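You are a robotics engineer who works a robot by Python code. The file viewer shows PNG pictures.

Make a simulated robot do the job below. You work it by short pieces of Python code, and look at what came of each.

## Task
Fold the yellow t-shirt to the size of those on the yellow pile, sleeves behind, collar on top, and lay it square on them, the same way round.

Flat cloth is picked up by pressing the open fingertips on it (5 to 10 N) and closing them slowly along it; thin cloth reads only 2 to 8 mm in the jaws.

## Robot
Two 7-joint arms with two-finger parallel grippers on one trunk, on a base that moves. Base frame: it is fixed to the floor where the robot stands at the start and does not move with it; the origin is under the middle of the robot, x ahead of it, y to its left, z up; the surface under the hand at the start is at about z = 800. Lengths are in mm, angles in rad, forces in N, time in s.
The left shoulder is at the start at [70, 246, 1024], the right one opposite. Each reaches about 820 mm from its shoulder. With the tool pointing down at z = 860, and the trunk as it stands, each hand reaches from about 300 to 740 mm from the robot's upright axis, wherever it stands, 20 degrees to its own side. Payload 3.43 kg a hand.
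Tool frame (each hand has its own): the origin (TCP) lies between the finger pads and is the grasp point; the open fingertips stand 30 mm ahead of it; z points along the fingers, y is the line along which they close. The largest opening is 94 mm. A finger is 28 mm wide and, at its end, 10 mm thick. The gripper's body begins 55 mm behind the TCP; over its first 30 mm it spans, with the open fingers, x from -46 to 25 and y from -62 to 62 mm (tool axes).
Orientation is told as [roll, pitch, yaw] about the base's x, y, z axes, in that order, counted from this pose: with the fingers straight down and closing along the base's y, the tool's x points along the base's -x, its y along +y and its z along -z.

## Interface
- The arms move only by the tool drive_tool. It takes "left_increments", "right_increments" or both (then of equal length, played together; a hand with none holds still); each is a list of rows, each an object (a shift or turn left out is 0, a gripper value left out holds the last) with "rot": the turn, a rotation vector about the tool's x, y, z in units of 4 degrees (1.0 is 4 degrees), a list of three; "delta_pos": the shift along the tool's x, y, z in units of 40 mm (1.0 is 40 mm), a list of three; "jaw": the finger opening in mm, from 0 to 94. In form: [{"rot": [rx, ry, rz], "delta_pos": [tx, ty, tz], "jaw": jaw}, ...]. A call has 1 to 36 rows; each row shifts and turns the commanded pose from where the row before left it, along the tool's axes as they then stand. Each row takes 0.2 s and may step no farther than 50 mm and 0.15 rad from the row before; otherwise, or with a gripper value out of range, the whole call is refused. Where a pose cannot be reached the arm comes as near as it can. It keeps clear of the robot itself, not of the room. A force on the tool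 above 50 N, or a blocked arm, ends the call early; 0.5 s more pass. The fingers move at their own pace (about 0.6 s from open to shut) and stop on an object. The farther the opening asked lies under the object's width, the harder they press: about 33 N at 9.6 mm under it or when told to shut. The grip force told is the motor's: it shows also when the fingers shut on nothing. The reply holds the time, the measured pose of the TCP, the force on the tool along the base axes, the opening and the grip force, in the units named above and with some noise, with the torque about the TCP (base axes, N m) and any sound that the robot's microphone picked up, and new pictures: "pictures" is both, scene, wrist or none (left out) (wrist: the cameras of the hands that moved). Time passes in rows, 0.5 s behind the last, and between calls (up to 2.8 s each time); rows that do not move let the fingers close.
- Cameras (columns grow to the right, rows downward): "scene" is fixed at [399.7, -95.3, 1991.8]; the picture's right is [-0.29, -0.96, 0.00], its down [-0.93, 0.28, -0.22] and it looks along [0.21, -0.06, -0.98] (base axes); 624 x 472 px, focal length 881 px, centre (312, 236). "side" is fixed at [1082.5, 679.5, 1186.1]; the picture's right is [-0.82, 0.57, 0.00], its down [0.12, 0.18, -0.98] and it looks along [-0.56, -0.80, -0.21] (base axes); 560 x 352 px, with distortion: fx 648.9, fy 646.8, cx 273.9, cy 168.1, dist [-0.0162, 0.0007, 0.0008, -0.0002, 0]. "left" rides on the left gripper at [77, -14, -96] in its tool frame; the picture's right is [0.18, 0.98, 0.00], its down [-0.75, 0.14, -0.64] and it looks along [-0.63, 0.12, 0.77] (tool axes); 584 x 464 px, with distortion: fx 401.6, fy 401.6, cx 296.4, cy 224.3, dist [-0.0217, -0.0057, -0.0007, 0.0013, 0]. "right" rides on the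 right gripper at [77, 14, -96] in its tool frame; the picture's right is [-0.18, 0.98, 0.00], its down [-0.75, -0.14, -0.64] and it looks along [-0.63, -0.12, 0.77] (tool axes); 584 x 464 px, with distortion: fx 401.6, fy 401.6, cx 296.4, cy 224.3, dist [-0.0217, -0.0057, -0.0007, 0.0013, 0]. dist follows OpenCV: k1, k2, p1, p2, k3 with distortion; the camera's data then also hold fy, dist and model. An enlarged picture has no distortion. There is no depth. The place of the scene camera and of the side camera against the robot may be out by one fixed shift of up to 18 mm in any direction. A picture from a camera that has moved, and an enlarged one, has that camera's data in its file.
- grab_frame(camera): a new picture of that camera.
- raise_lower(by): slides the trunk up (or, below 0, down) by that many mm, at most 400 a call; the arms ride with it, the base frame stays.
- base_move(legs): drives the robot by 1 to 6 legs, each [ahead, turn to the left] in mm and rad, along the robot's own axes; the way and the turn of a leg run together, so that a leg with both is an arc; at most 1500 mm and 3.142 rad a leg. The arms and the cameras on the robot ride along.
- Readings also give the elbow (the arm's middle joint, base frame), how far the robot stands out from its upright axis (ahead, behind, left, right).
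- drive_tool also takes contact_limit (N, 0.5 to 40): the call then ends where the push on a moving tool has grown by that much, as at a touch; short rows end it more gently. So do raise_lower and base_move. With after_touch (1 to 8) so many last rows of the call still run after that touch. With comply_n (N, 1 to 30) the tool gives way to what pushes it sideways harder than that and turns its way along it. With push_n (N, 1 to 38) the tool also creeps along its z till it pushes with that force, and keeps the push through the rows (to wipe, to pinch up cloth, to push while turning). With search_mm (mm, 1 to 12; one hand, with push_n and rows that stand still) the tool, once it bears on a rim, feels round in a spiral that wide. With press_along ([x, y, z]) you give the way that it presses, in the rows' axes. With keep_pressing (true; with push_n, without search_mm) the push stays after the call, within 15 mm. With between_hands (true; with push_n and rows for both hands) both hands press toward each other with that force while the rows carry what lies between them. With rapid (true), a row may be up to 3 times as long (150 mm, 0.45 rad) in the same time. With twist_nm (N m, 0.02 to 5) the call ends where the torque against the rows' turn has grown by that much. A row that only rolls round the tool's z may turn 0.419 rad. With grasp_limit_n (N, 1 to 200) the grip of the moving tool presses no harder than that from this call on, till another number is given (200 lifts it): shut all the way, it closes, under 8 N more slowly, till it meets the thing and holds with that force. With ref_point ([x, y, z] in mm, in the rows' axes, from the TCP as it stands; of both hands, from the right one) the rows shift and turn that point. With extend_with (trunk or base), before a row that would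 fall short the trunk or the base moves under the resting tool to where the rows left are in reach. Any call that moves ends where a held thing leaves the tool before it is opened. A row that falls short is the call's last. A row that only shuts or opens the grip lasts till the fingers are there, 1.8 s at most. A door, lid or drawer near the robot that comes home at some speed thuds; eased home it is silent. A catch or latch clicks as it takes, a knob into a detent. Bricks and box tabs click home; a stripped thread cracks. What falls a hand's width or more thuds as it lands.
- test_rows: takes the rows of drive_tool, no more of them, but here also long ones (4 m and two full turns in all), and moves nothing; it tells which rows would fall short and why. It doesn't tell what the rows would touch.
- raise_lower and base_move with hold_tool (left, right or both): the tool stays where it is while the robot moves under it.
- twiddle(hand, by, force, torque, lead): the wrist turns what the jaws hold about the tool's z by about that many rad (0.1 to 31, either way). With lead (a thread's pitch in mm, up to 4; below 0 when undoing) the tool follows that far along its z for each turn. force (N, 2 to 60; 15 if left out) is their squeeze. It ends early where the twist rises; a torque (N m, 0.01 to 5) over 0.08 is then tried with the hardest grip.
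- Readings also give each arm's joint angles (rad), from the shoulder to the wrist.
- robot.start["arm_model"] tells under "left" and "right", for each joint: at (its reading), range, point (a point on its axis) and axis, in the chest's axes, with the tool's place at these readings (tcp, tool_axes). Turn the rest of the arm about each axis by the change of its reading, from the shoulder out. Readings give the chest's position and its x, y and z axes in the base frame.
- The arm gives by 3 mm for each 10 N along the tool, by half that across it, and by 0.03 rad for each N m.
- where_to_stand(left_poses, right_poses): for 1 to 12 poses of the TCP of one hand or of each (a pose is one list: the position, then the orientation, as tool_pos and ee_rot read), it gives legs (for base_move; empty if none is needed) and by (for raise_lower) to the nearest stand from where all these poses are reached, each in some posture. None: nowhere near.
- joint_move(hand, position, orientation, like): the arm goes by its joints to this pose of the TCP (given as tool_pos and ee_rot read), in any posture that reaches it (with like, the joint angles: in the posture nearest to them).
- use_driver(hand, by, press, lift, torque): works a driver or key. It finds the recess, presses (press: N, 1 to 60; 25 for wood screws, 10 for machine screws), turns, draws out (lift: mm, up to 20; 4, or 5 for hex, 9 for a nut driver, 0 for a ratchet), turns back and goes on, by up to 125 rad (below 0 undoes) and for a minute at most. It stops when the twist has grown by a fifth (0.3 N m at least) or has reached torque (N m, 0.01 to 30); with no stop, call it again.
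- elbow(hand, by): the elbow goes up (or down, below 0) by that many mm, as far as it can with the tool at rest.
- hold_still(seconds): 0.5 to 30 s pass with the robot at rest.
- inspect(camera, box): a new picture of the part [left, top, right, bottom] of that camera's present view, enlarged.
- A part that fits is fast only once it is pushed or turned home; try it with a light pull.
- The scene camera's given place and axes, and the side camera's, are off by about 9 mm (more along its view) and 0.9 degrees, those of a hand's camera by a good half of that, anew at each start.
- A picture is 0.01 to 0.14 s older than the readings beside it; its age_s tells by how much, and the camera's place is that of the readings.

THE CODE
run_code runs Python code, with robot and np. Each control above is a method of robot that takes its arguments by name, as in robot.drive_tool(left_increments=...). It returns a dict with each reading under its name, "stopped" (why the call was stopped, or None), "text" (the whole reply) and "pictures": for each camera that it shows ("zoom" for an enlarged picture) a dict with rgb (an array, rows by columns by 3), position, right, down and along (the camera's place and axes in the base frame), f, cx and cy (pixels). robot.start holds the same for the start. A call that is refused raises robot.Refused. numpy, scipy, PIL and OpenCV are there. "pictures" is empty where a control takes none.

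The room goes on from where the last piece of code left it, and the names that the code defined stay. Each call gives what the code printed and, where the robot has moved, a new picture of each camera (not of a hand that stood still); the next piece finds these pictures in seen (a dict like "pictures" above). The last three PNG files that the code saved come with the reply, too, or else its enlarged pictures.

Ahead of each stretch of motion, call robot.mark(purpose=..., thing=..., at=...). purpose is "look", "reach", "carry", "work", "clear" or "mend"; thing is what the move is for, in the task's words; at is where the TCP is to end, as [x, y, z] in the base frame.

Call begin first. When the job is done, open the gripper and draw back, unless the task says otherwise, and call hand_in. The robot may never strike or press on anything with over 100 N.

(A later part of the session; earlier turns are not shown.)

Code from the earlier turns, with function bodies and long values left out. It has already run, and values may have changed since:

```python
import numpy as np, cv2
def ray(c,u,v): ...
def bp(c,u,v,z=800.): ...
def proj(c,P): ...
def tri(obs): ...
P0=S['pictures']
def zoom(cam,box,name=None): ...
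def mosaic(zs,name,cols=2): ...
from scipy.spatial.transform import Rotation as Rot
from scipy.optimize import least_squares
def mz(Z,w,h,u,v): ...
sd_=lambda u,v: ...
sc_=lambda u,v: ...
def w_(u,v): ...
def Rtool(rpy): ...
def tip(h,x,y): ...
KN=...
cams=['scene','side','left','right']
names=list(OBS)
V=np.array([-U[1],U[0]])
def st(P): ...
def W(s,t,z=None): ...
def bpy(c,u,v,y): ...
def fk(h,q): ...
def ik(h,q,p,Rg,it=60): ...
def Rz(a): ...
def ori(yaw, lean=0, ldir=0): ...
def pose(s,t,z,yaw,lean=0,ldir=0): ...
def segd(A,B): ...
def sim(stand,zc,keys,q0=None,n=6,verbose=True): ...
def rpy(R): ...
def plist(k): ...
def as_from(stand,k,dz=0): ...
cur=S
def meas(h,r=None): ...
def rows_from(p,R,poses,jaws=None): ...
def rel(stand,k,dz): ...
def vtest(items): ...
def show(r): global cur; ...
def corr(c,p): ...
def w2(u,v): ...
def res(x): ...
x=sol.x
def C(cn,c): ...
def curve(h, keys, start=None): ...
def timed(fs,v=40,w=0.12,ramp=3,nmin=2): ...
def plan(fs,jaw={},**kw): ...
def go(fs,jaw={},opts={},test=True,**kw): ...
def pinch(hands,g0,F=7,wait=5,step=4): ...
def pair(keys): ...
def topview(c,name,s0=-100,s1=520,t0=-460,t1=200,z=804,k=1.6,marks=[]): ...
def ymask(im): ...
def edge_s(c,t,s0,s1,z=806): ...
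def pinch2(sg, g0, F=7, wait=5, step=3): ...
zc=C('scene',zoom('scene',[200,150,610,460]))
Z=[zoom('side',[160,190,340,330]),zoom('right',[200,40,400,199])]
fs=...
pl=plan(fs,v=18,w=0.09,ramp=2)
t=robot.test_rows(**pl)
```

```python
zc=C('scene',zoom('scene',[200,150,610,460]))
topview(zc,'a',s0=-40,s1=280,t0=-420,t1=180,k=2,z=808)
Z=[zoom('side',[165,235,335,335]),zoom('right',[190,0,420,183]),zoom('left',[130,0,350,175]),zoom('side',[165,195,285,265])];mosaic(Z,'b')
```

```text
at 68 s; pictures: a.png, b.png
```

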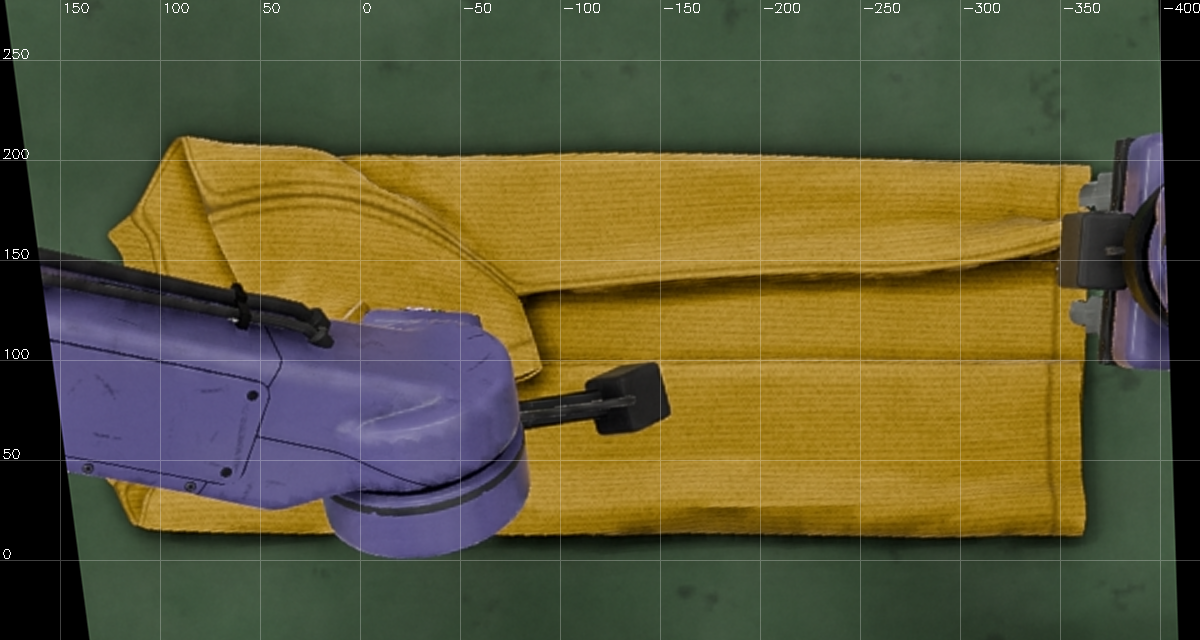

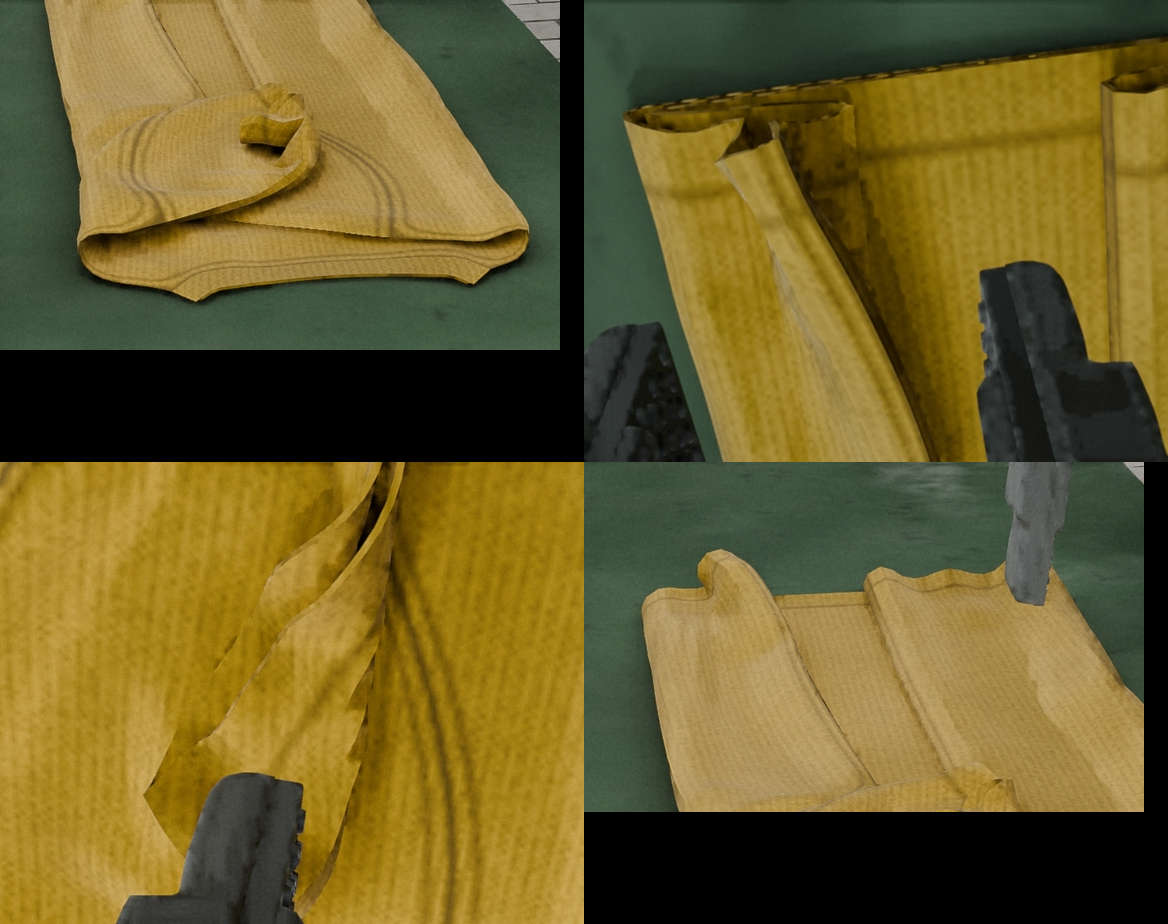

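```python
a,b_,c_,d_=C('side',Z[0]),C('right',Z[1]),C('left',Z[2]),C('side',Z[3])
for nm,o in dict(tip=[(a,240,130),(c_,146,330)],tipS=[(a,240,130),(zc,*proj(zc,W(128,0,808))[0])],hemcurl=[(d_,716-584,550-462),(b_,750-584,150)],hemcurltip=[(d_,698-584,568-462),(b_,716-584,162)],farcorner=[(d_,643-584,603-462),(b_,624-584,118)],flap1=[(d_,868-584,575-462),(b_,1104-584,88)],
   shFar=[(a,78,238),(C('left',seen['left']),74,215)],colFar=[(a,196,301),(zc,*proj(zc,W(162,126,808))[0])],colNear=[(a,473,284),(C('left',seen['left']),300,291)],shNear=[(a,528,232),(C('left',seen['left']),345,290)]).items():
    P,e=tri(o);print(nm,st(P),np.round(e,1))
def bpt(c,u,v,t):
    d=ray(c,u,v);o=c['position'];return st(o+d*(t-st(o)[1])/(d[:2]@V))
for p in[(240,130),(300,120),(320,150),(305,182),(240,150),(200,150)]: print(p,bpt(a,*p,10),bpt(a,*p,30))
```

```text
tip [126.3  -1.4 828.1] [0.3 0.3]
tipS [125.4  -0.5 828.2] [0.7 0.7]
hemcurl [ 165.8 -365.8  827.9] [0. 0.]
hemcurltip [ 175.  -362.5  821.3] [0.8 0.8]
farcorner [ 199.3 -369.2  804.7] [0.6 0.6]
flap1 [  99.5 -362.3  813.2] [1.1 1.1]
shFar [209.3  88.4 819.9] [0.5 0.5]
colFar [163.2 126.5 803.8] [0.4 0.4]
colNear [ 46.3 133.1 803.4] [0.9 0.9]
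shNear [ 15.5 109.7 814.2] [1.1 1.1]
(240, 130) [127.6  10.  832.4] [130.4  30.  840.1]
(300, 120) [ 99.2  10.  835.1] [102.6  30.  842.7]
(320, 150) [ 89.8  10.  819.4] [ 93.4  30.  827.4]
(305, 182) [ 97.1  10.  804. ] [100.6  30.  812.3]
(240, 150) [127.8  10.  822.5] [130.6  30.  830.4]
(200, 150) [146.5  10.  824.1] [149.   30.  831.9]
at 68 s; pictures: none, as the robot has not moved
```

```python
robot.mark(purpose='mend',thing='yellow t-shirt, smooth sleeve tip and hem corner',at=[float(a) for a in W(40,0,843)])
fs={'left':curve('left',[(125,-10,872,88,2),(150,-3,838,88,0),(145,-2,820,88,0),(115,-2,817,88,0),(80,-2,814,88,0),(42,-2,813,88,0),(28,-8,825,88,0),(30,-40,865,88,0)]),
    'right':curve('right',[(178,-352,866,88,3),(194,-355,832,88,0),(191,-355,816,88,0),(172,-355,814,88,0),(150,-355,812,88,0),(128,-355,811,88,0),(120,-355,824,88,0),(135,-352,865,88,0)])}
r=go(fs,jaw={'left':(0,12),'right':(0,12)},v=14,w=0.08,ramp=2)
```

```text
rows 25
left tip [ 29.8 -39.4 865.4] F [ 0.3 -0.2  0.9] gap 11.6 gf 0.0 q [1.75, 0.56, 1.05, 2.3, 1.0, 1.37, -0.25]
right tip [ 134.2 -352.7  864.4] F [-0.2  0.3 -0.4] gap 11.6 gf 0.0 q [1.02, 1.14, 1.83, 2.12, -1.33, -1.79, -0.01]
t 73.6 base [-273.2 -110.8] phi 0.4 chest z 1193.9 stopped None
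at 74 s; pictures: scene, right, left, side
```

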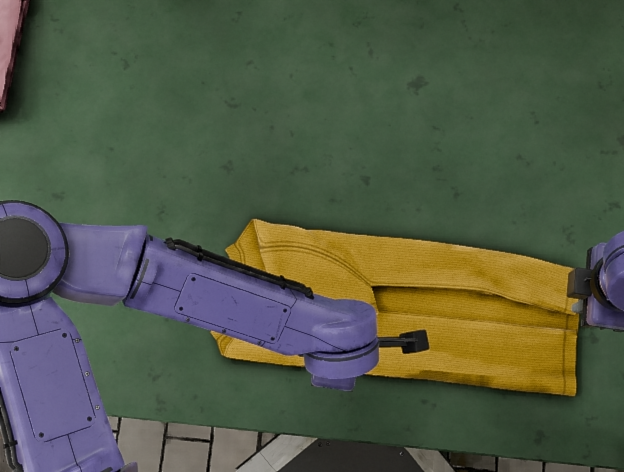

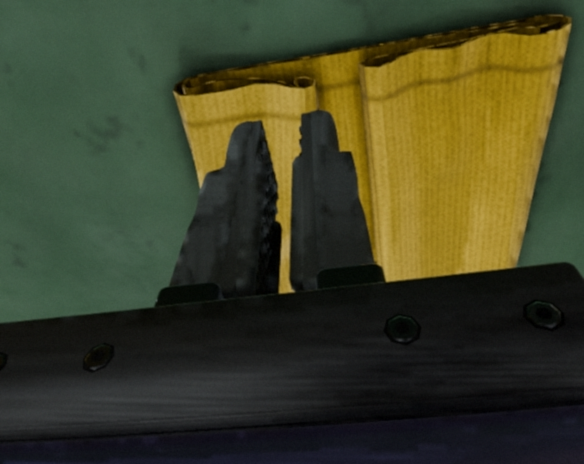

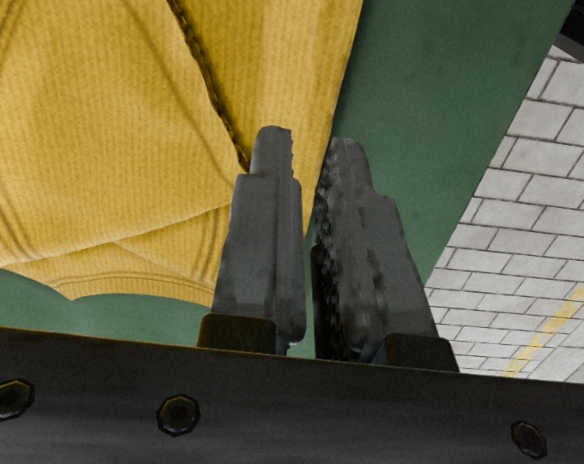

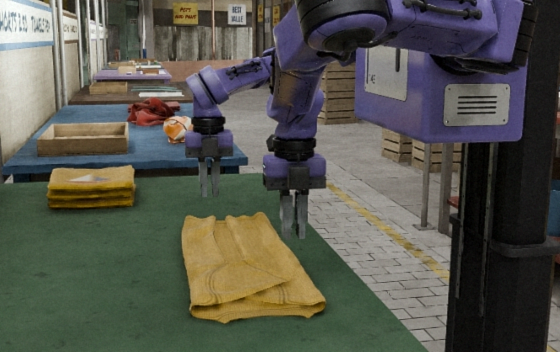

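```python
zc=C('scene',zoom('scene',[200,150,610,460]))
topview(zc,'a',s0=-40,s1=280,t0=-420,t1=180,k=2,z=808)
print([(t,edge_s(zc,t,-40,400,808)) for t in range(100,-361,-40)])
Z=[zoom('side',[165,200,345,335]),zoom('right',[160,0,584,200])];mosaic(Z,'b')
cr=C('right',seen['right'])
print([st(bp(cr,*p,806)) for p in[(174,92),(310,80),(365,66),(570,20),(370,45)]])
```

```text
[(100, (np.float64(15.0), np.float64(203.0))), (60, (np.float64(14.0), np.float64(206.0))), (20, (np.float64(13.0), np.float64(202.5))), (-20, (np.float64(111.0), np.float64(203.0))), (-60, (np.float64(111.5), np.float64(202.5))), (-100, (np.float64(12.0), np.float64(202.5))), (-140, (np.float64(13.5), np.float64(203.0))), (-180, (np.float64(13.5), np.float64(202.5))), (-220, (np.float64(13.0), np.float64(200.0))), (-260, (np.float64(12.0), np.float64(197.5))), (-300, (np.float64(12.0), np.float64(193.5))), (-340, (np.float64(12.5), np.float64(187.5)))]
[array([ 188. , -366.1,  806. ]), array([ 123.6, -357.9,  806. ]), array([  97.9, -359. ,  806. ]), array([   9.8, -360.6,  806. ]), array([  94.8, -367.7,  806. ])]
at 74 s; pictures: a.png, b.png
```

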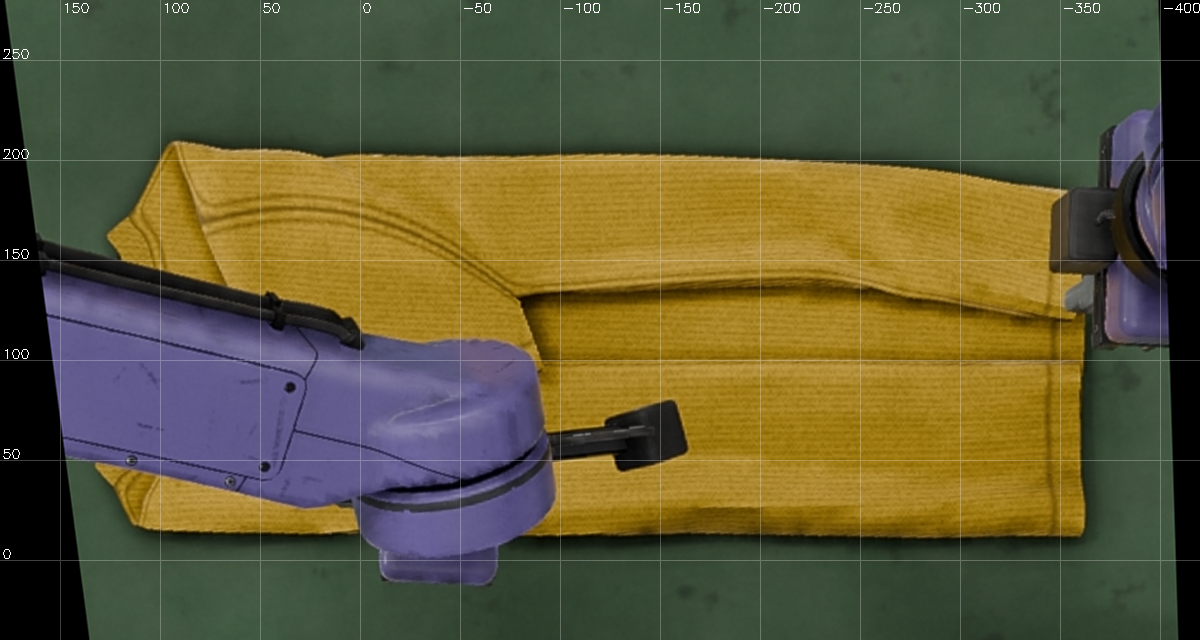

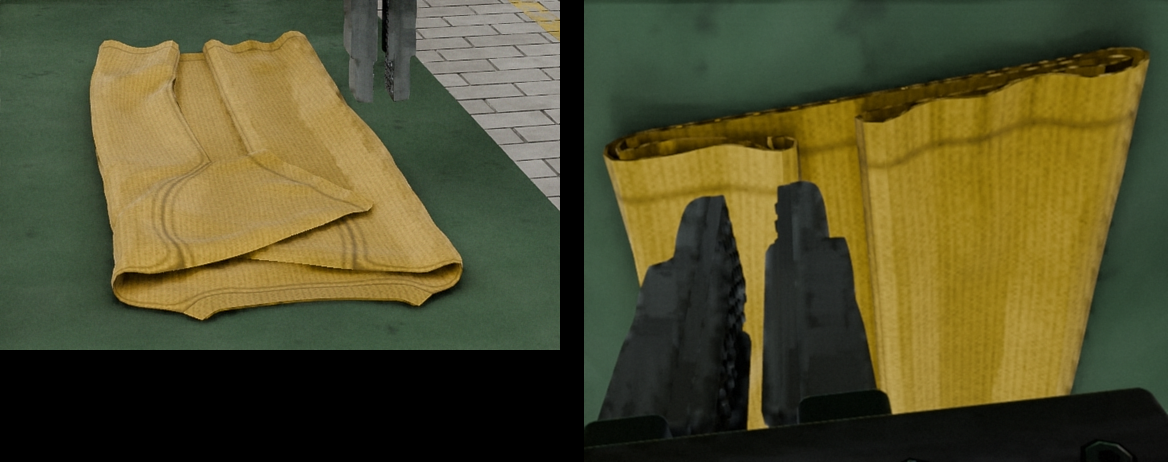

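```python
def here():
    b=cur['robot x, y, heading'];return np.array([b[0],b[1],0.]),Rz(b[2])
def virt(stand,k,dz=0):
    p,R=rel(stand,k,dz);c,Rb=here();return c+Rb@p,Rb@R
def vtest(items,sub=2):
    out={}
    for h,j in(('left',2),('right',3)):
        ps=[];p0,R0=meas(h)
        for it in items:
            p,R=virt(it[0],it[j],it[1])
            for f in np.arange(1,sub+1)/sub:
                ps.append((p0+(p-p0)*f,Rot.from_rotvec(Rot.from_matrix(R@R0.T).as_rotvec()*f).as_matrix()@R0))
            p0,R0=p,R
        out[h+'_increments']=rows_from(*meas(h),ps)
    try: return robot.test_rows(**out)['text']
    except robot.Refused as e: return 'refused '+str(e)
def foldkeys(stand,dz,far,yn,yf,stand2=None,sn=33,sf=168):
    it=[]
    for i,(t,z) in enumerate([(-330,865),(-330,807),(-270,930),(-130,990),(-10,925),(46,825),(125,820),(125,870)]):
        n=(sn,t,z,yn);f=(sf,t,z,yf);s_=stand2 if stand2 and i>3 else stand
        it.append((s_,dz,f,n) if far=='left' else (s_,dz,n,f))
    return it
for stand in[(-273,-111,0),(-273,-111,12),(-273,-111,-12),(-330,-111,0)]:
  for far,yn,yf in[('right',0,179),('left',0,179)]:
    print(stand,far,vtest(foldkeys(stand,0,far,yn,yf)),'\n')
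```

```text
(-273, -111, 0) right left hand would fall short: row 4 (row 4: the arm would meet the robot's body; short by 18.0 mm and 0.0 rad; another posture of the arm reaches the last pose; with extend_with the robot looks for a place from which the rows are in reach)
right hand would fall short: row 13, 14, 15, 16 (row 13: the arm would meet the robot's body; short by 10.0 mm and 0.0 rad; no clear posture reaches the last pose from here; it does with the tool turned by [0.087, -0.244, 0.0] rad about the base axes; with extend_with the robot looks for a place from which the rows are in reach) 

(-273, -111, 0) left left hand would fall short: row 2, 3, 4, 5 (row 2: the arm would meet the robot's body; short by 19.0 mm and 0.087 rad; another posture of the arm reaches the last pose; with extend_with the robot looks for a place from which the rows are in reach)
right hand would fall short: row 14, 15, 16 (row 14: the arm would meet the robot's body; short by 22.0 mm and 0.0 rad; no clear posture reaches the last pose from here; with extend_with the robot looks for a place from which the rows are in reach) 

(-273, -111, 12) right left hand would fall short: row 10, 11, 12, 13, 14, 15, 16 (row 10: joint 4 at its end (1 is at the shoulder); short by 43.0 mm and 0.0 rad; the last pose is in reach with the trunk moved by -300.0 mm; with extend_with the robot looks for a place from which the rows are in reach)
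right hand would fall short: row 11, 12, 13, 14, 15, 16 (row 11: the arm would meet the robot's body; short by 18.0 mm and 0.0 rad; no clear posture reaches the last pose from here; with extend_with the robot looks for a place from which the rows are in reach) 

(-273, -111, 12) left right hand would fall short: row 12, 13, 14, 15, 16 (row 12: the arm would meet the robot's body; short by 4.0 mm and 0.0 rad; no clear posture reaches the last pose from here; with extend_with the robot looks for a place from which the rows are in reach) 

(-273, -111, -12) right left hand would fall short: row 2, 3, 4, 5, 6 (row 2: the arm would meet the robot's body; short by 66.0 mm and 0.332 rad; another posture of the arm reaches the last pose; with extend_with the robot looks for a place from which the rows are in reach) 

(-273, -111, -12) left left hand would fall short: row 2, 3, 4, 5, 6, 7 (row 2: the arm would meet the robot's body; short by 105.0 mm and 0.384 rad; another posture of the arm reaches the last pose; with extend_with the robot looks for a place from which the rows are in reach)
right hand would fall short: row 2, 3, 4, 5, 6, 7, 8, 9 (row 2: joint 4 at its end (1 is at the shoulder); short by 42.0 mm and 0.436 rad; the last pose is in reach with the trunk moved by -350.0 mm; with extend_with the robot looks for a place from which the rows are in reach) 

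(-330, -111, 0) right left hand would fall short: row 3, 4 (row 3: the arm would meet the robot's body; short by 17.0 mm and 0.0 rad; another posture of the arm reaches the last pose; with extend_with the robot looks for a place from which the rows are in reach)
right hand would fall short: row 13, 14, 15, 16 (row 13: joint 2 at its end (1 is at the shoulder); short by 40.0 mm and 0.0 rad; no clear posture reaches the last pose from here; it does with the tool turned by [0.175, -0.489, 0.0] rad about the base axes; with extend_with the robot looks for a place from which the rows are in reach) 

(-330, -111, 0) left left hand would fall short: row 2, 3, 4, 5 (row 2: the arm would meet the robot's body; short by 43.0 mm and 0.192 rad; another posture of the arm reaches the last pose; with extend_with the robot looks for a place from which the rows are in reach)
right hand would fall short: row 14, 15, 16 (row 14: the arm would meet the robot's body; short by 26.0 mm and 0.0 rad; no clear posture reaches the last pose from here; it does with the tool turned by [0.489, 0.192, 0.0] rad about the base axes; with extend_with the robot looks for a place from which the rows are in reach)
at 74 s; pictures: scene, side
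```

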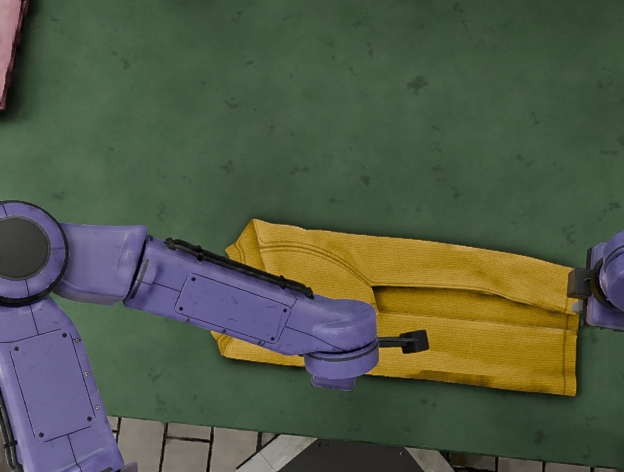

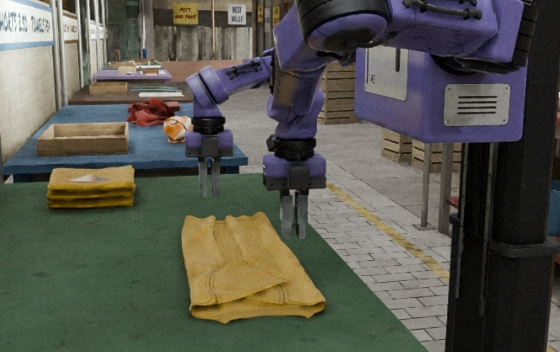

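```python
import re
def brief(t): return re.sub(r'; (another|no clear|the last pose|with extend).*','',t).replace('\n',' | ')
for dz in(-140,-70,60):
  for stand in[(-273,-111,0),(-273,-111,4)]:
    for far in('right','left'):
        print(dz,stand,far,brief(vtest(foldkeys(stand,dz,far,0,179))))
for p1,p2 in[(6,-10),(10,-10),(15,-15)]:
    for far in('right','left'):
        print(p1,p2,far,brief(vtest(foldkeys((-273,-111,p1),0,far,0,179,(-273,-111,p2)))))
```

```text
-140 (-273, -111, 0) right left hand would fall short: row 13, 14, 15, 16 (row 13: joint 4 at its end (1 is at the shoulder); short by 28.0 mm and 0.0 rad | right hand would fall short: row 14, 15, 16 (row 14: the arm would meet the robot's body; short by 32.0 mm and 0.0 rad
-140 (-273, -111, 0) left left hand would fall short: row 2, 3, 4 (row 2: the arm would meet the robot's body; short by 14.0 mm and 0.052 rad | right hand would fall short: row 2, 3, 4, 5, 14, 15, 16 (row 2: joint 4 at its end (1 is at the shoulder); short by 19.0 mm and 0.157 rad
-140 (-273, -111, 4) right left hand would fall short: row 12, 13, 14, 15, 16 (row 12: joint 4 at its end (1 is at the shoulder); short by 55.0 mm and 0.0 rad | right hand would fall short: row 13, 14, 15, 16 (row 13: joint 2 at its end (1 is at the shoulder); short by 19.0 mm and 0.0 rad
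-140 (-273, -111, 4) left right hand would fall short: row 14, 15, 16 (row 14: joint 2 at its end (1 is at the shoulder); short by 27.0 mm and 0.0 rad
-70 (-273, -111, 0) right left hand would fall short: row 15, 16 (row 15: joint 4 at its end (1 is at the shoulder); short by 17.0 mm and 0.0 rad | right hand would fall short: row 14, 15, 16 (row 14: joint 2 at its end (1 is at the shoulder); short by 38.0 mm and 0.0 rad
-70 (-273, -111, 0) left left hand would fall short: row 2, 3, 4 (row 2: the arm would meet the robot's body; short by 12.0 mm and 0.052 rad | right hand would fall short: row 2, 3, 5, 6, 14, 15, 16 (row 2: joint 4 at its end (1 is at the shoulder); short by 11.0 mm and 0.105 rad
-70 (-273, -111, 4) right left hand would fall short: row 12, 13, 14, 15, 16 (row 12: joint 4 at its end (1 is at the shoulder); short by 58.0 mm and 0.0 rad | right hand would fall short: row 13, 14, 15, 16 (row 13: the arm would meet the robot's body; short by 24.0 mm and 0.0 rad
-70 (-273, -111, 4) left right hand would fall short: row 14, 15, 16 (row 14: the arm would meet the robot's body; short by 31.0 mm and 0.0 rad
60 (-273, -111, 0) right left hand would fall short: row 2, 3, 4 (row 2: the arm would meet the robot's body; short by 19.0 mm and 0.105 rad | right hand would fall short: row 13, 14, 15, 16 (row 13: the arm would meet the robot's body; short by 28.0 mm and 0.0 rad
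60 (-273, -111, 0) left left hand would fall short: row 2, 3, 4, 5 (row 2: joint 2 at its end (1 is at the shoulder); short by 30.0 mm and 0.14 rad | right hand would fall short: row 14, 15, 16 (row 14: the arm would meet the robot's body; short by 37.0 mm and 0.0 rad
60 (-273, -111, 4) right right hand would fall short: row 12, 13, 14, 15, 16 (row 12: the arm would meet the robot's body; short by 18.0 mm and 0.0 rad
60 (-273, -111, 4) left left hand would fall short: row 2, 3, 4, 5 (row 2: the arm would meet the robot's body; short by 8.0 mm and 0.035 rad | right hand would fall short: row 13, 14, 15, 16 (row 13: the arm would meet the robot's body; short by 17.0 mm and 0.0 rad
6 -10 right every row is in reach
6 -10 left every row is in reach
10 -10 right every row is in reach
10 -10 left every row is in reach
15 -15 right every row is in reach
15 -15 left every row is in reach
at 74 s; pictures: scene, side
```

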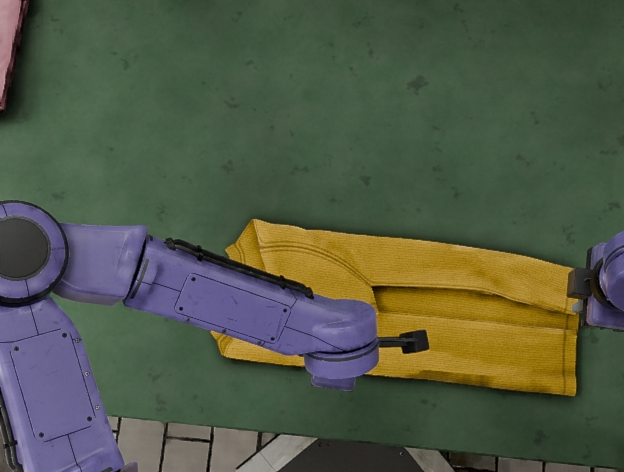

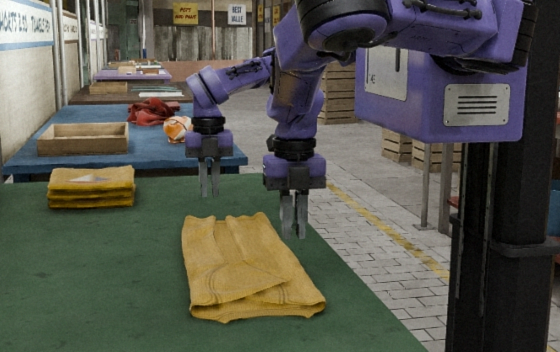

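```python
robot.mark(purpose='reach',thing='yellow t-shirt, hem corners',at=[float(a) for a in W(168,-335,852)])
r=robot.base_move(legs=[[0,float(np.radians(-8))]]);show(r)
fs={'left':curve('left',[(130,-190,880,130),(168,-310,855,170),(168,-335,825,179)]),
    'right':curve('right',[(50,-375,872,45),(33,-340,855,8),(33,-332,825,0)])}
r=go(fs,jaw={'left':(.2,40),'right':(.2,40)},v=35,w=0.13)
```

```text
left tip [ 37.2 -82.4 865.3] F [ 0.5 -0.5  0.1] gap 11.6 gf 0.0 q [1.75, 0.56, 1.05, 2.3, 1.0, 1.37, -0.25]
right tip [  97.5 -406.6  865. ] F [ 0.2  0.1 -0.2] gap 11.6 gf 0.0 q [1.03, 1.13, 1.83, 2.12, -1.33, -1.79, -0.01]
t 75.3 base [-274.3 -110. ] phi 8.2 chest z 1193.9 stopped None
rows 17
left tip [ 167.6 -335.8  824.7] F [-0.3 -0.2  0.6] gap 39.7 gf 0.0 q [1.38, -0.29, 1.31, 0.9, 1.09, 1.55, 0.89]
right tip [  32.5 -332.5  824.5] F [-0.4 -0.2  0.2] gap 39.7 gf 0.1 q [0.99, 1.04, 1.64, 2.29, -1.55, -1.74, 1.66]
t 79.2 base [-274.3 -110. ] phi 8.2 chest z 1194.0 stopped None
at 79 s; pictures: scene, right, left, side
```

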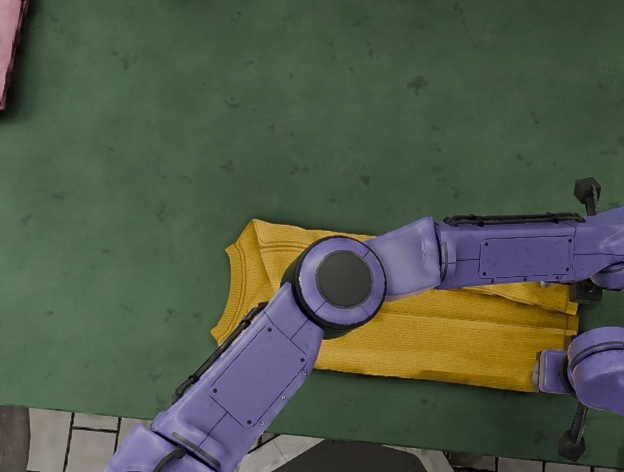

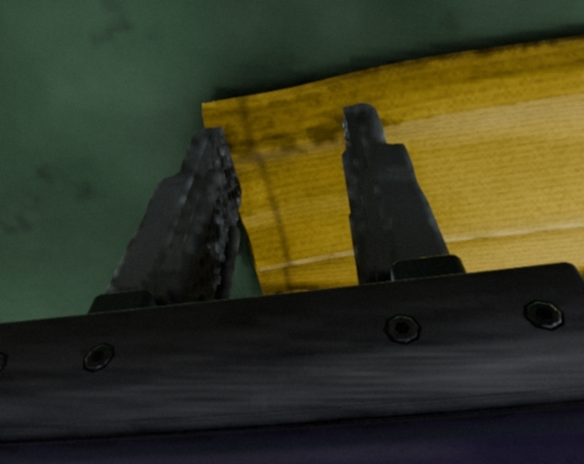

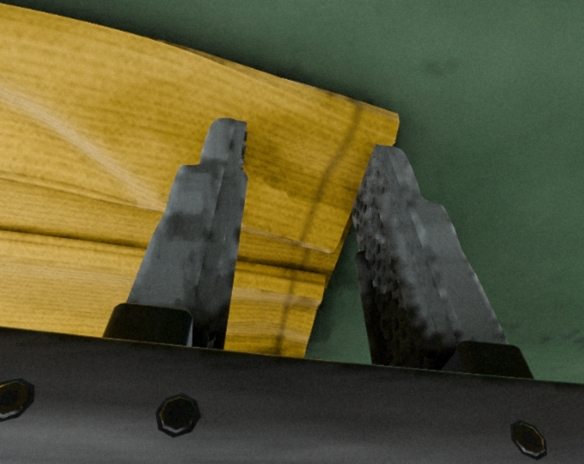

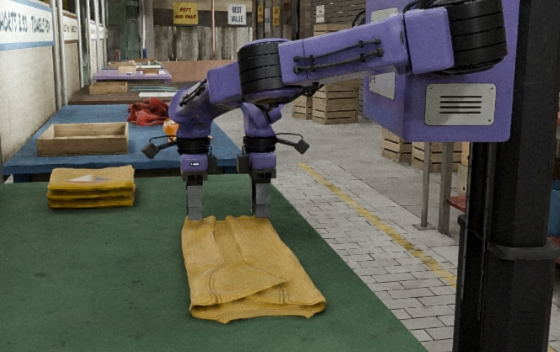

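```python
for h,uv in(('left',(315,133)),('right',(281,117))):
    KN.append((tip(h,13.5,0),(h,P0[h],*uv)))
sol=least_squares(res,x,x_scale='jac');x=sol.x
print(sol.cost,np.abs(sol.fun).max())
CP={c:x[6*i:6*i+6] for i,c in enumerate(cams)}
for c in cams: print(c,CP[c][:3],np.degrees(CP[c][3:]).round(2))
print('zt',x[27]);X=dict(zip(names,x[28:].reshape(-1,3)))
for n in ('hemL','hemR','top','slRhi'): print(n,st(X[n]))
cl,cr=C('left',seen['left']),C('right',seen['right'])
for h,c in(('left',cl),('right',cr)):
    p,R=meas(h);print(h,proj(c,p+R@np.array([13.5,0,30])))
print([st(bp(cl,*p,808)) for p in[(399,114),(398,138),(340,248),(200,50)]])
print([st(bp(cr,*p,808)) for p in[(201,103),(245,230),(340,76)]])
zc=C('scene',zoom('scene',[190,200,330,380]));topview(zc,'a',s0=-10,s1=230,t0=-20,t1=160,k=3,z=808)
```

```text
21.363968294037534 2.806550792243586
scene [-9.3  0.2 -8.1] [ 0.1 -0.3  0.4]
side [-2.6 -5.4 -1.2] [ 0.6 -0.5  0.3]
left [-2.4 -2.6  8.4] [-0.1  0.2  0.1]
right [ 3.   5.  -0.1] [ 0.1  0.1 -0.5]
zt 806.5887989062445
hemL [  1.3 182.8 803.4]
hemR [   1.9 -180.6  804.2]
top [385.3   1.4 806.8]
slRhi [ 377.5 -279.4  805.9]
left [[309.3 133.9]]
right [[281.9 118.9]]
[array([ 185.7, -368.6,  808. ]), array([ 176.5, -371.3,  808. ]), array([ 118., -363.,  808.]), array([ 196.4, -297.6,  808. ])]
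[array([  14.8, -363.4,  808. ]), array([  79.3, -363.2,  808. ]), array([  13.9, -310.6,  808. ])]
at 79 s; pictures: a.png
```

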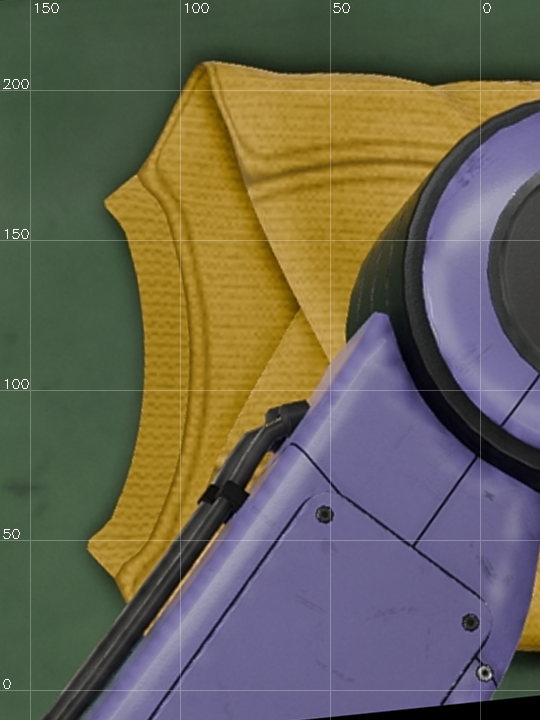

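```python
robot.mark(purpose='reach',thing='yellow t-shirt, hem corners',at=[float(a) for a in W(168,-336,835)])
r=go({'left':curve('left',[(168,-336,809,179)]),'right':curve('right',[(33,-333,809,0)])},v=12,ramp=1.5)
robot.mark(purpose='work',thing='yellow t-shirt, pinch up',at=[float(a) for a in W(168,-320,835)])
r=pinch2({'left':-1,'right':1},40,F=7)
```

```text
rows 3
left tip [ 168.1 -335.6  809.5] F [-0.1 -0.3  1.7] gap 39.7 gf 0.1 q [1.34, -0.31, 1.3, 0.86, 1.08, 1.52, 0.89]
right tip [  33.4 -332.7  810.1] F [-0.5  0.1  1.4] gap 39.7 gf 0.1 q [0.97, 1.03, 1.63, 2.26, -1.59, -1.7, 1.64]
t 80.3 base [-274.3 -110. ] phi 8.2 chest z 1194.0 stopped None
left tip [ 167.1 -319.1  805. ] F [-0.7 -3.   6.9] gap 7.8 gf 13.6 q [1.35, -0.24, 1.3, 0.96, 1.07, 1.51, 0.93]
right tip [  33.4 -316.   805.3] F [-0.7 -1.   7.1] gap 4.3 gf 33.0 q [0.98, 0.97, 1.6, 2.24, -1.6, -1.71, 1.69]
t 84.5 base [-274.3 -110. ] phi 8.2 chest z 1194.0 stopped None
at 85 s; pictures: scene, right, left, side
```

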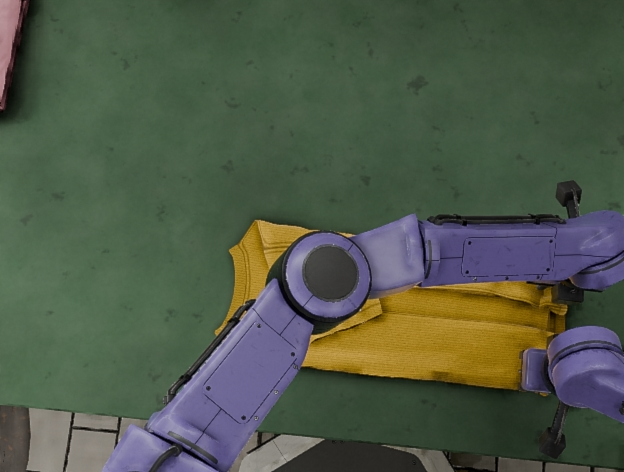

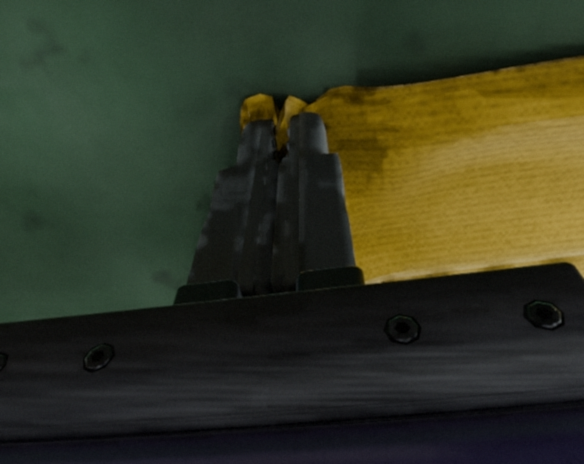

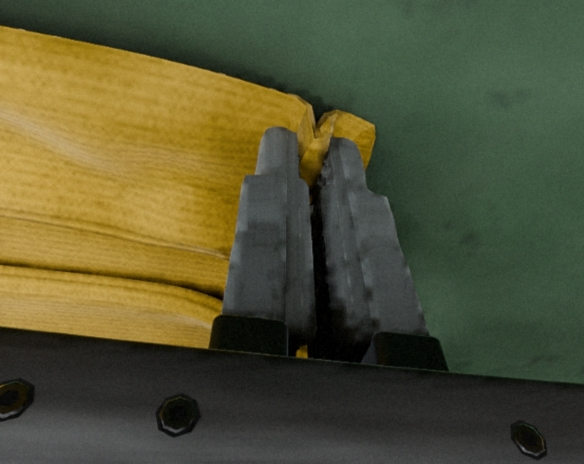

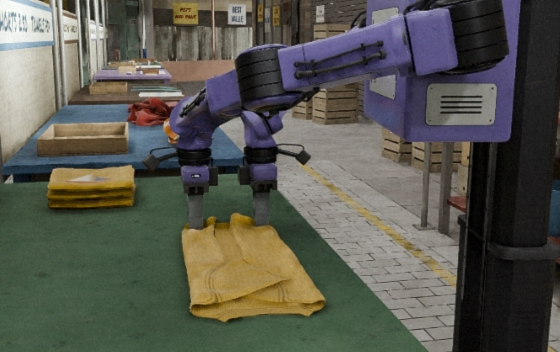

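```python
Z=[zoom('right',[220,70,350,173]),zoom('left',[250,80,400,199]),zoom('side',[170,195,290,270]),zoom('scene',[500,260,610,343])];mosaic(Z,'b')
robot.mark(purpose='work',thing='yellow t-shirt, fold in half',at=[float(a) for a in W(170,-135,1003)])
def two(keys,yn=0,yf=179):
    # keys: (s_near,s_far,t,z,lean,ldir)
    return {'left':curve('left',[(k[1],k[2],k[3],yf)+tuple(k[4:]) for k in keys]),'right':curve('right',[(k[0],k[2],k[3],yn)+tuple(k[4:]) for k in keys])}
r=go(two([(33.5,168,-298,858),(34,169,-232,925),(35,170,-135,973)]),v=26)
```

```text
rows 13
left tip [ 171.2 -134.2  970.9] F [-0.1 -0.6  0. ] gap 7.8 gf 13.8 q [1.74, 0.49, 1.39, 1.84, 1.16, 1.73, 0.93]
right tip [  35.6 -134.6  971.4] F [ 0.3 -0.5 -0.1] gap 4.3 gf 33.4 q [1.47, 0.32, 1.64, 2.11, -0.96, -2.02, 2.31]
t 87.8 base [-274.3 -110. ] phi 8.2 chest z 1193.6 stopped None
at 88 s; pictures: scene, right, left, side, b.png
```

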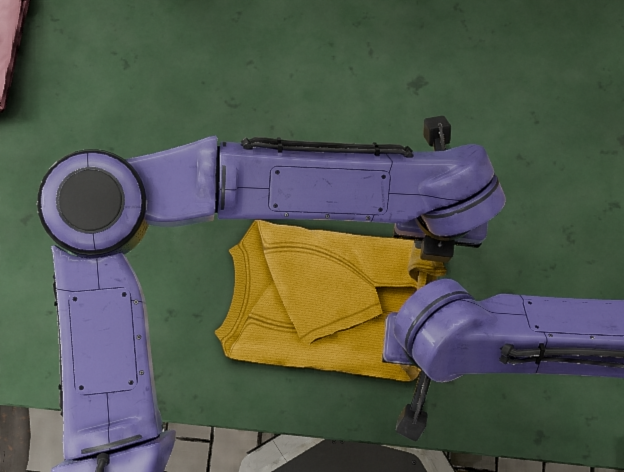

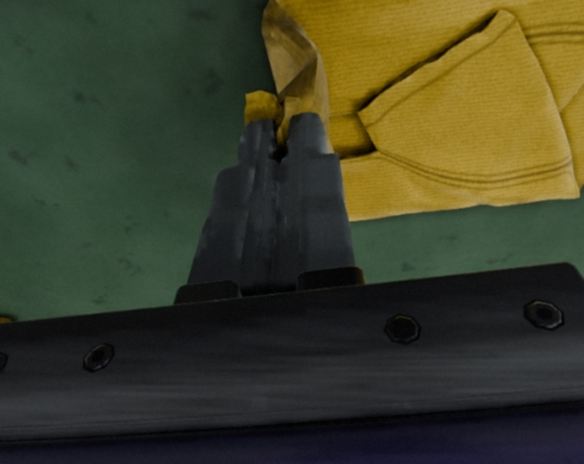

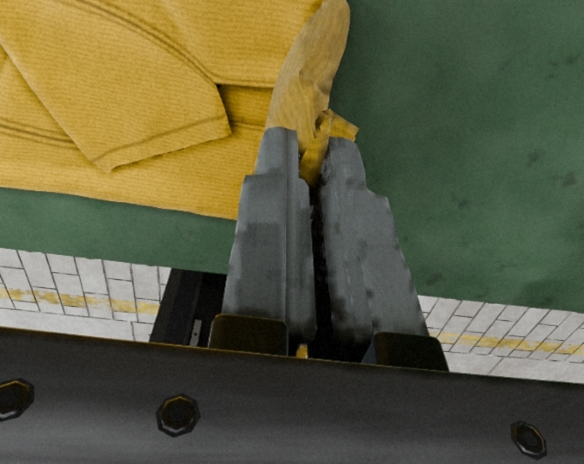

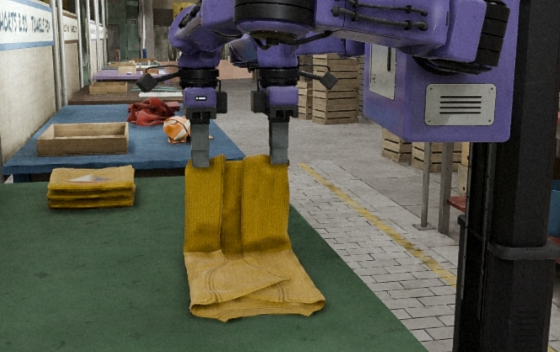

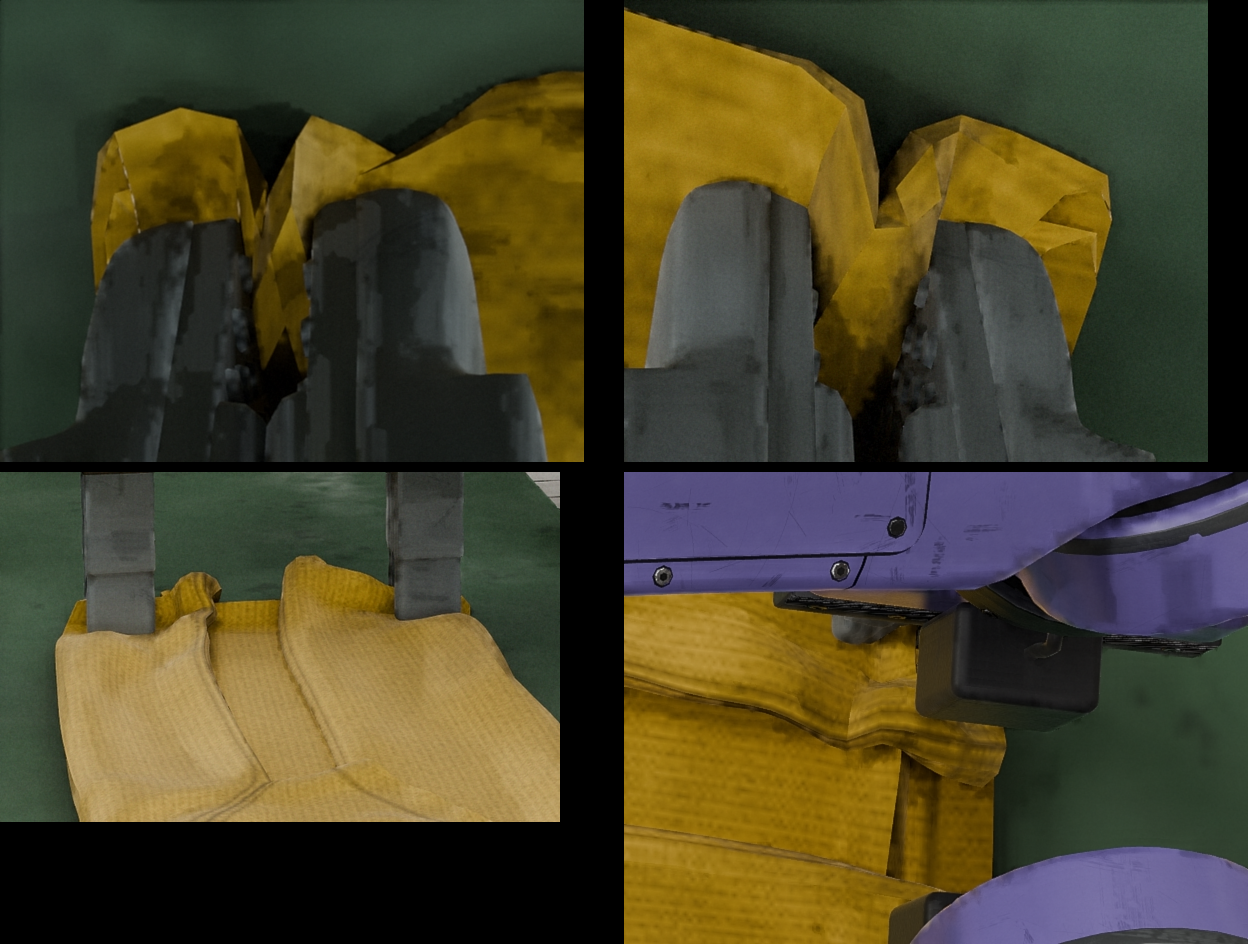

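```python
zc=C('scene',zoom('scene',[190,200,330,380]));topview(zc,'a',s0=-10,s1=230,t0=-20,t1=160,k=3,z=808)
for ph,ln in[(-12,0),(-15,15),(-18,20),(-22,25)]:
    s_=(-274,-110,ph)
    it=[(s_,0,(171,t,z,179,l,-90),(36,t,z,0,l,-90)) for t,z,l in[(-134,971,0),(-45,930,ln*.4),(15,868,ln*.8),(46,828,ln),(120,825,ln*.3),(120,870,0)]]
    print(ph,ln,brief(vtest(it)))
```

```text
-12 0 every row is in reach
-15 15 every row is in reach
-18 20 every row is in reach
-22 25 right hand would fall short: row 2 (row 2: joint 4 at its end (1 is at the shoulder); short by 26.0 mm and 0.087 rad
at 88 s; pictures: scene, side, a.png
```

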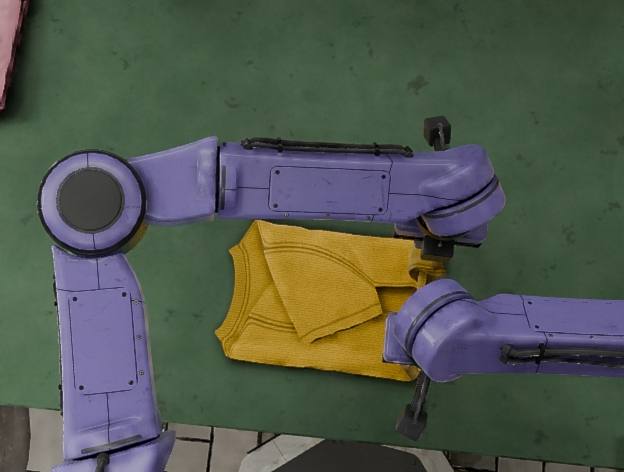

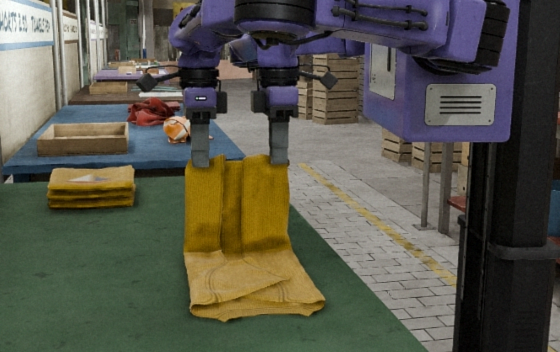

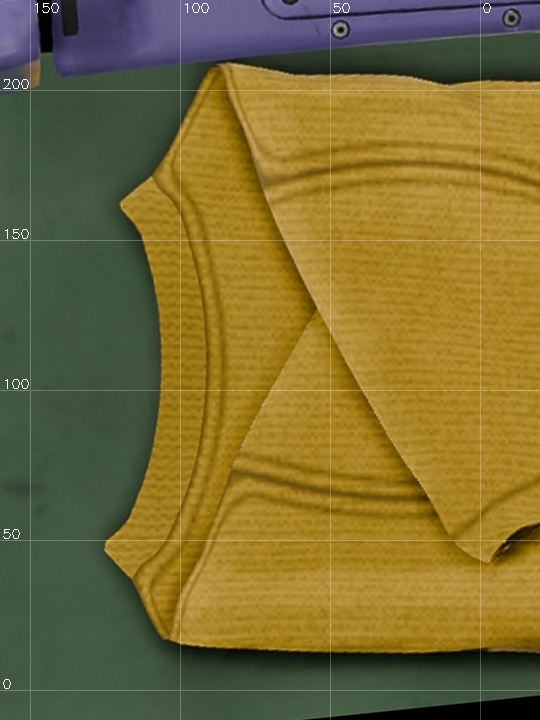

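```python
robot.mark(purpose='work',thing='yellow t-shirt, fold in half',at=[float(a) for a in W(174,55,856)])
r=robot.base_move(legs=[[0,float(np.radians(23.5))]],hold_tool='both');show(r)
r=go(two([(37,171.5,-50,938,5,-90),(39,173,14,874,13,-90),(40,174,46,828,18,-90)]),v=22)
```

```text
left tip [ 171.1 -136.1  970.2] F [0.1 0.2 0.2] gap 7.8 gf 13.3 q [1.7, -0.11, 1.41, 1.35, 1.21, 1.72, 0.63]
right tip [  35.1 -135.7  971.4] F [ 0.9  0.1 -0.6] gap 4.3 gf 33.4 q [1.48, 0.83, 1.62, 2.47, -0.98, -1.96, 2.55]
t 92.5 base [-275.2 -112.9] phi -14.8 chest z 1198.6 stopped None
rows 15
left tip [174.1  46.2 828. ] F [ 0.1 -1.   1.7] gap 7.8 gf 12.7 q [1.35, 0.56, 1.39, 1.62, 1.25, 1.25, 0.39]
right tip [ 39.9  46.1 828. ] F [ 0.7 -0.3  0.3] gap 4.3 gf 32.5 q [1.3, -0.1, 1.35, 1.45, -1.06, -2.03, 2.54]
t 96.8 base [-275.2 -112.9] phi -14.8 chest z 1199.2 stopped None
at 97 s; pictures: scene, right, left, side
```

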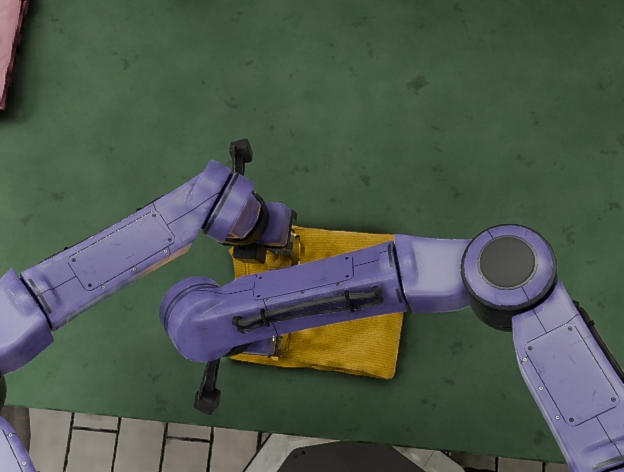

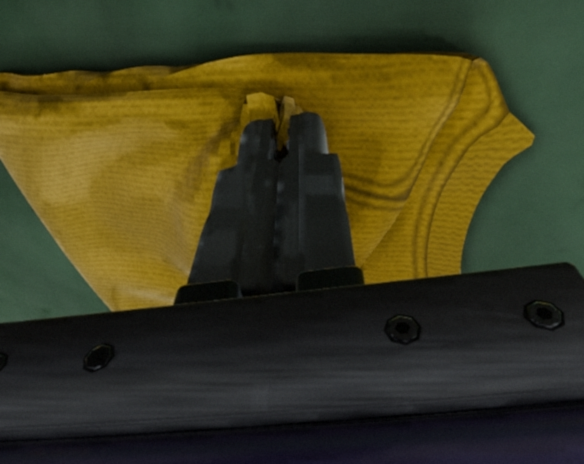

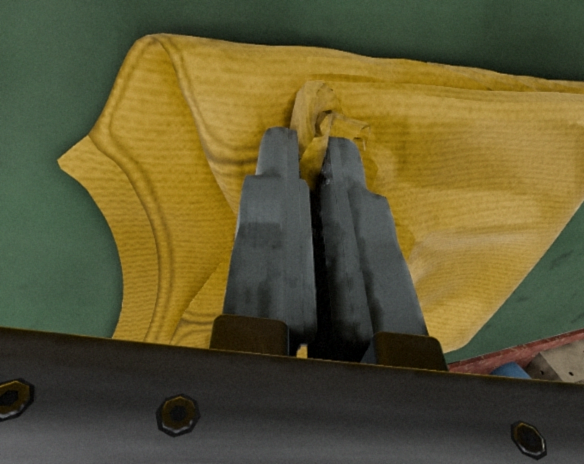

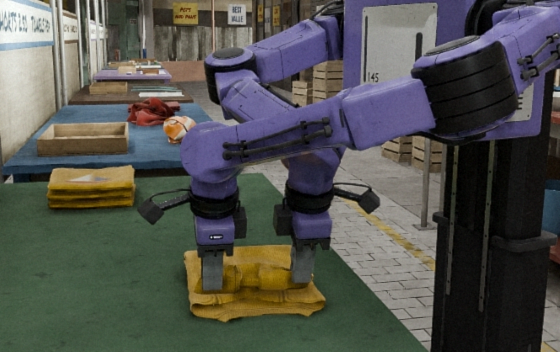

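```python
zc=C('scene',zoom('scene',[200,200,450,400]));topview(zc,'a',s0=-20,s1=240,t0=-170,t1=160,k=3,z=812)
Z=[zoom('side',[170,230,340,335])];mosaic(Z,'b',1)
cl,cr=C('left',seen['left']),C('right',seen['right'])
print([st(bp(cl,*p,z)) for p,z in[((57,162),804),((150,35),818),((470,342),818)]])
print([st(bp(cr,*p,z)) for p,z in[((535,140),804),((483,58),814),((110,308),818),((0,160),818)]])
```

```text
[array([164.2, 125.1, 804. ]), array([211.6,  92.9, 818. ]), array([  -3.8, -135.6,  818. ])]
[array([ 48.7, 129.2, 804. ]), array([ 15.3, 108.9, 814. ]), array([ 186.5, -137.3,  818. ]), array([  51.6, -136.3,  818. ])]
at 97 s; pictures: a.png, b.png
```

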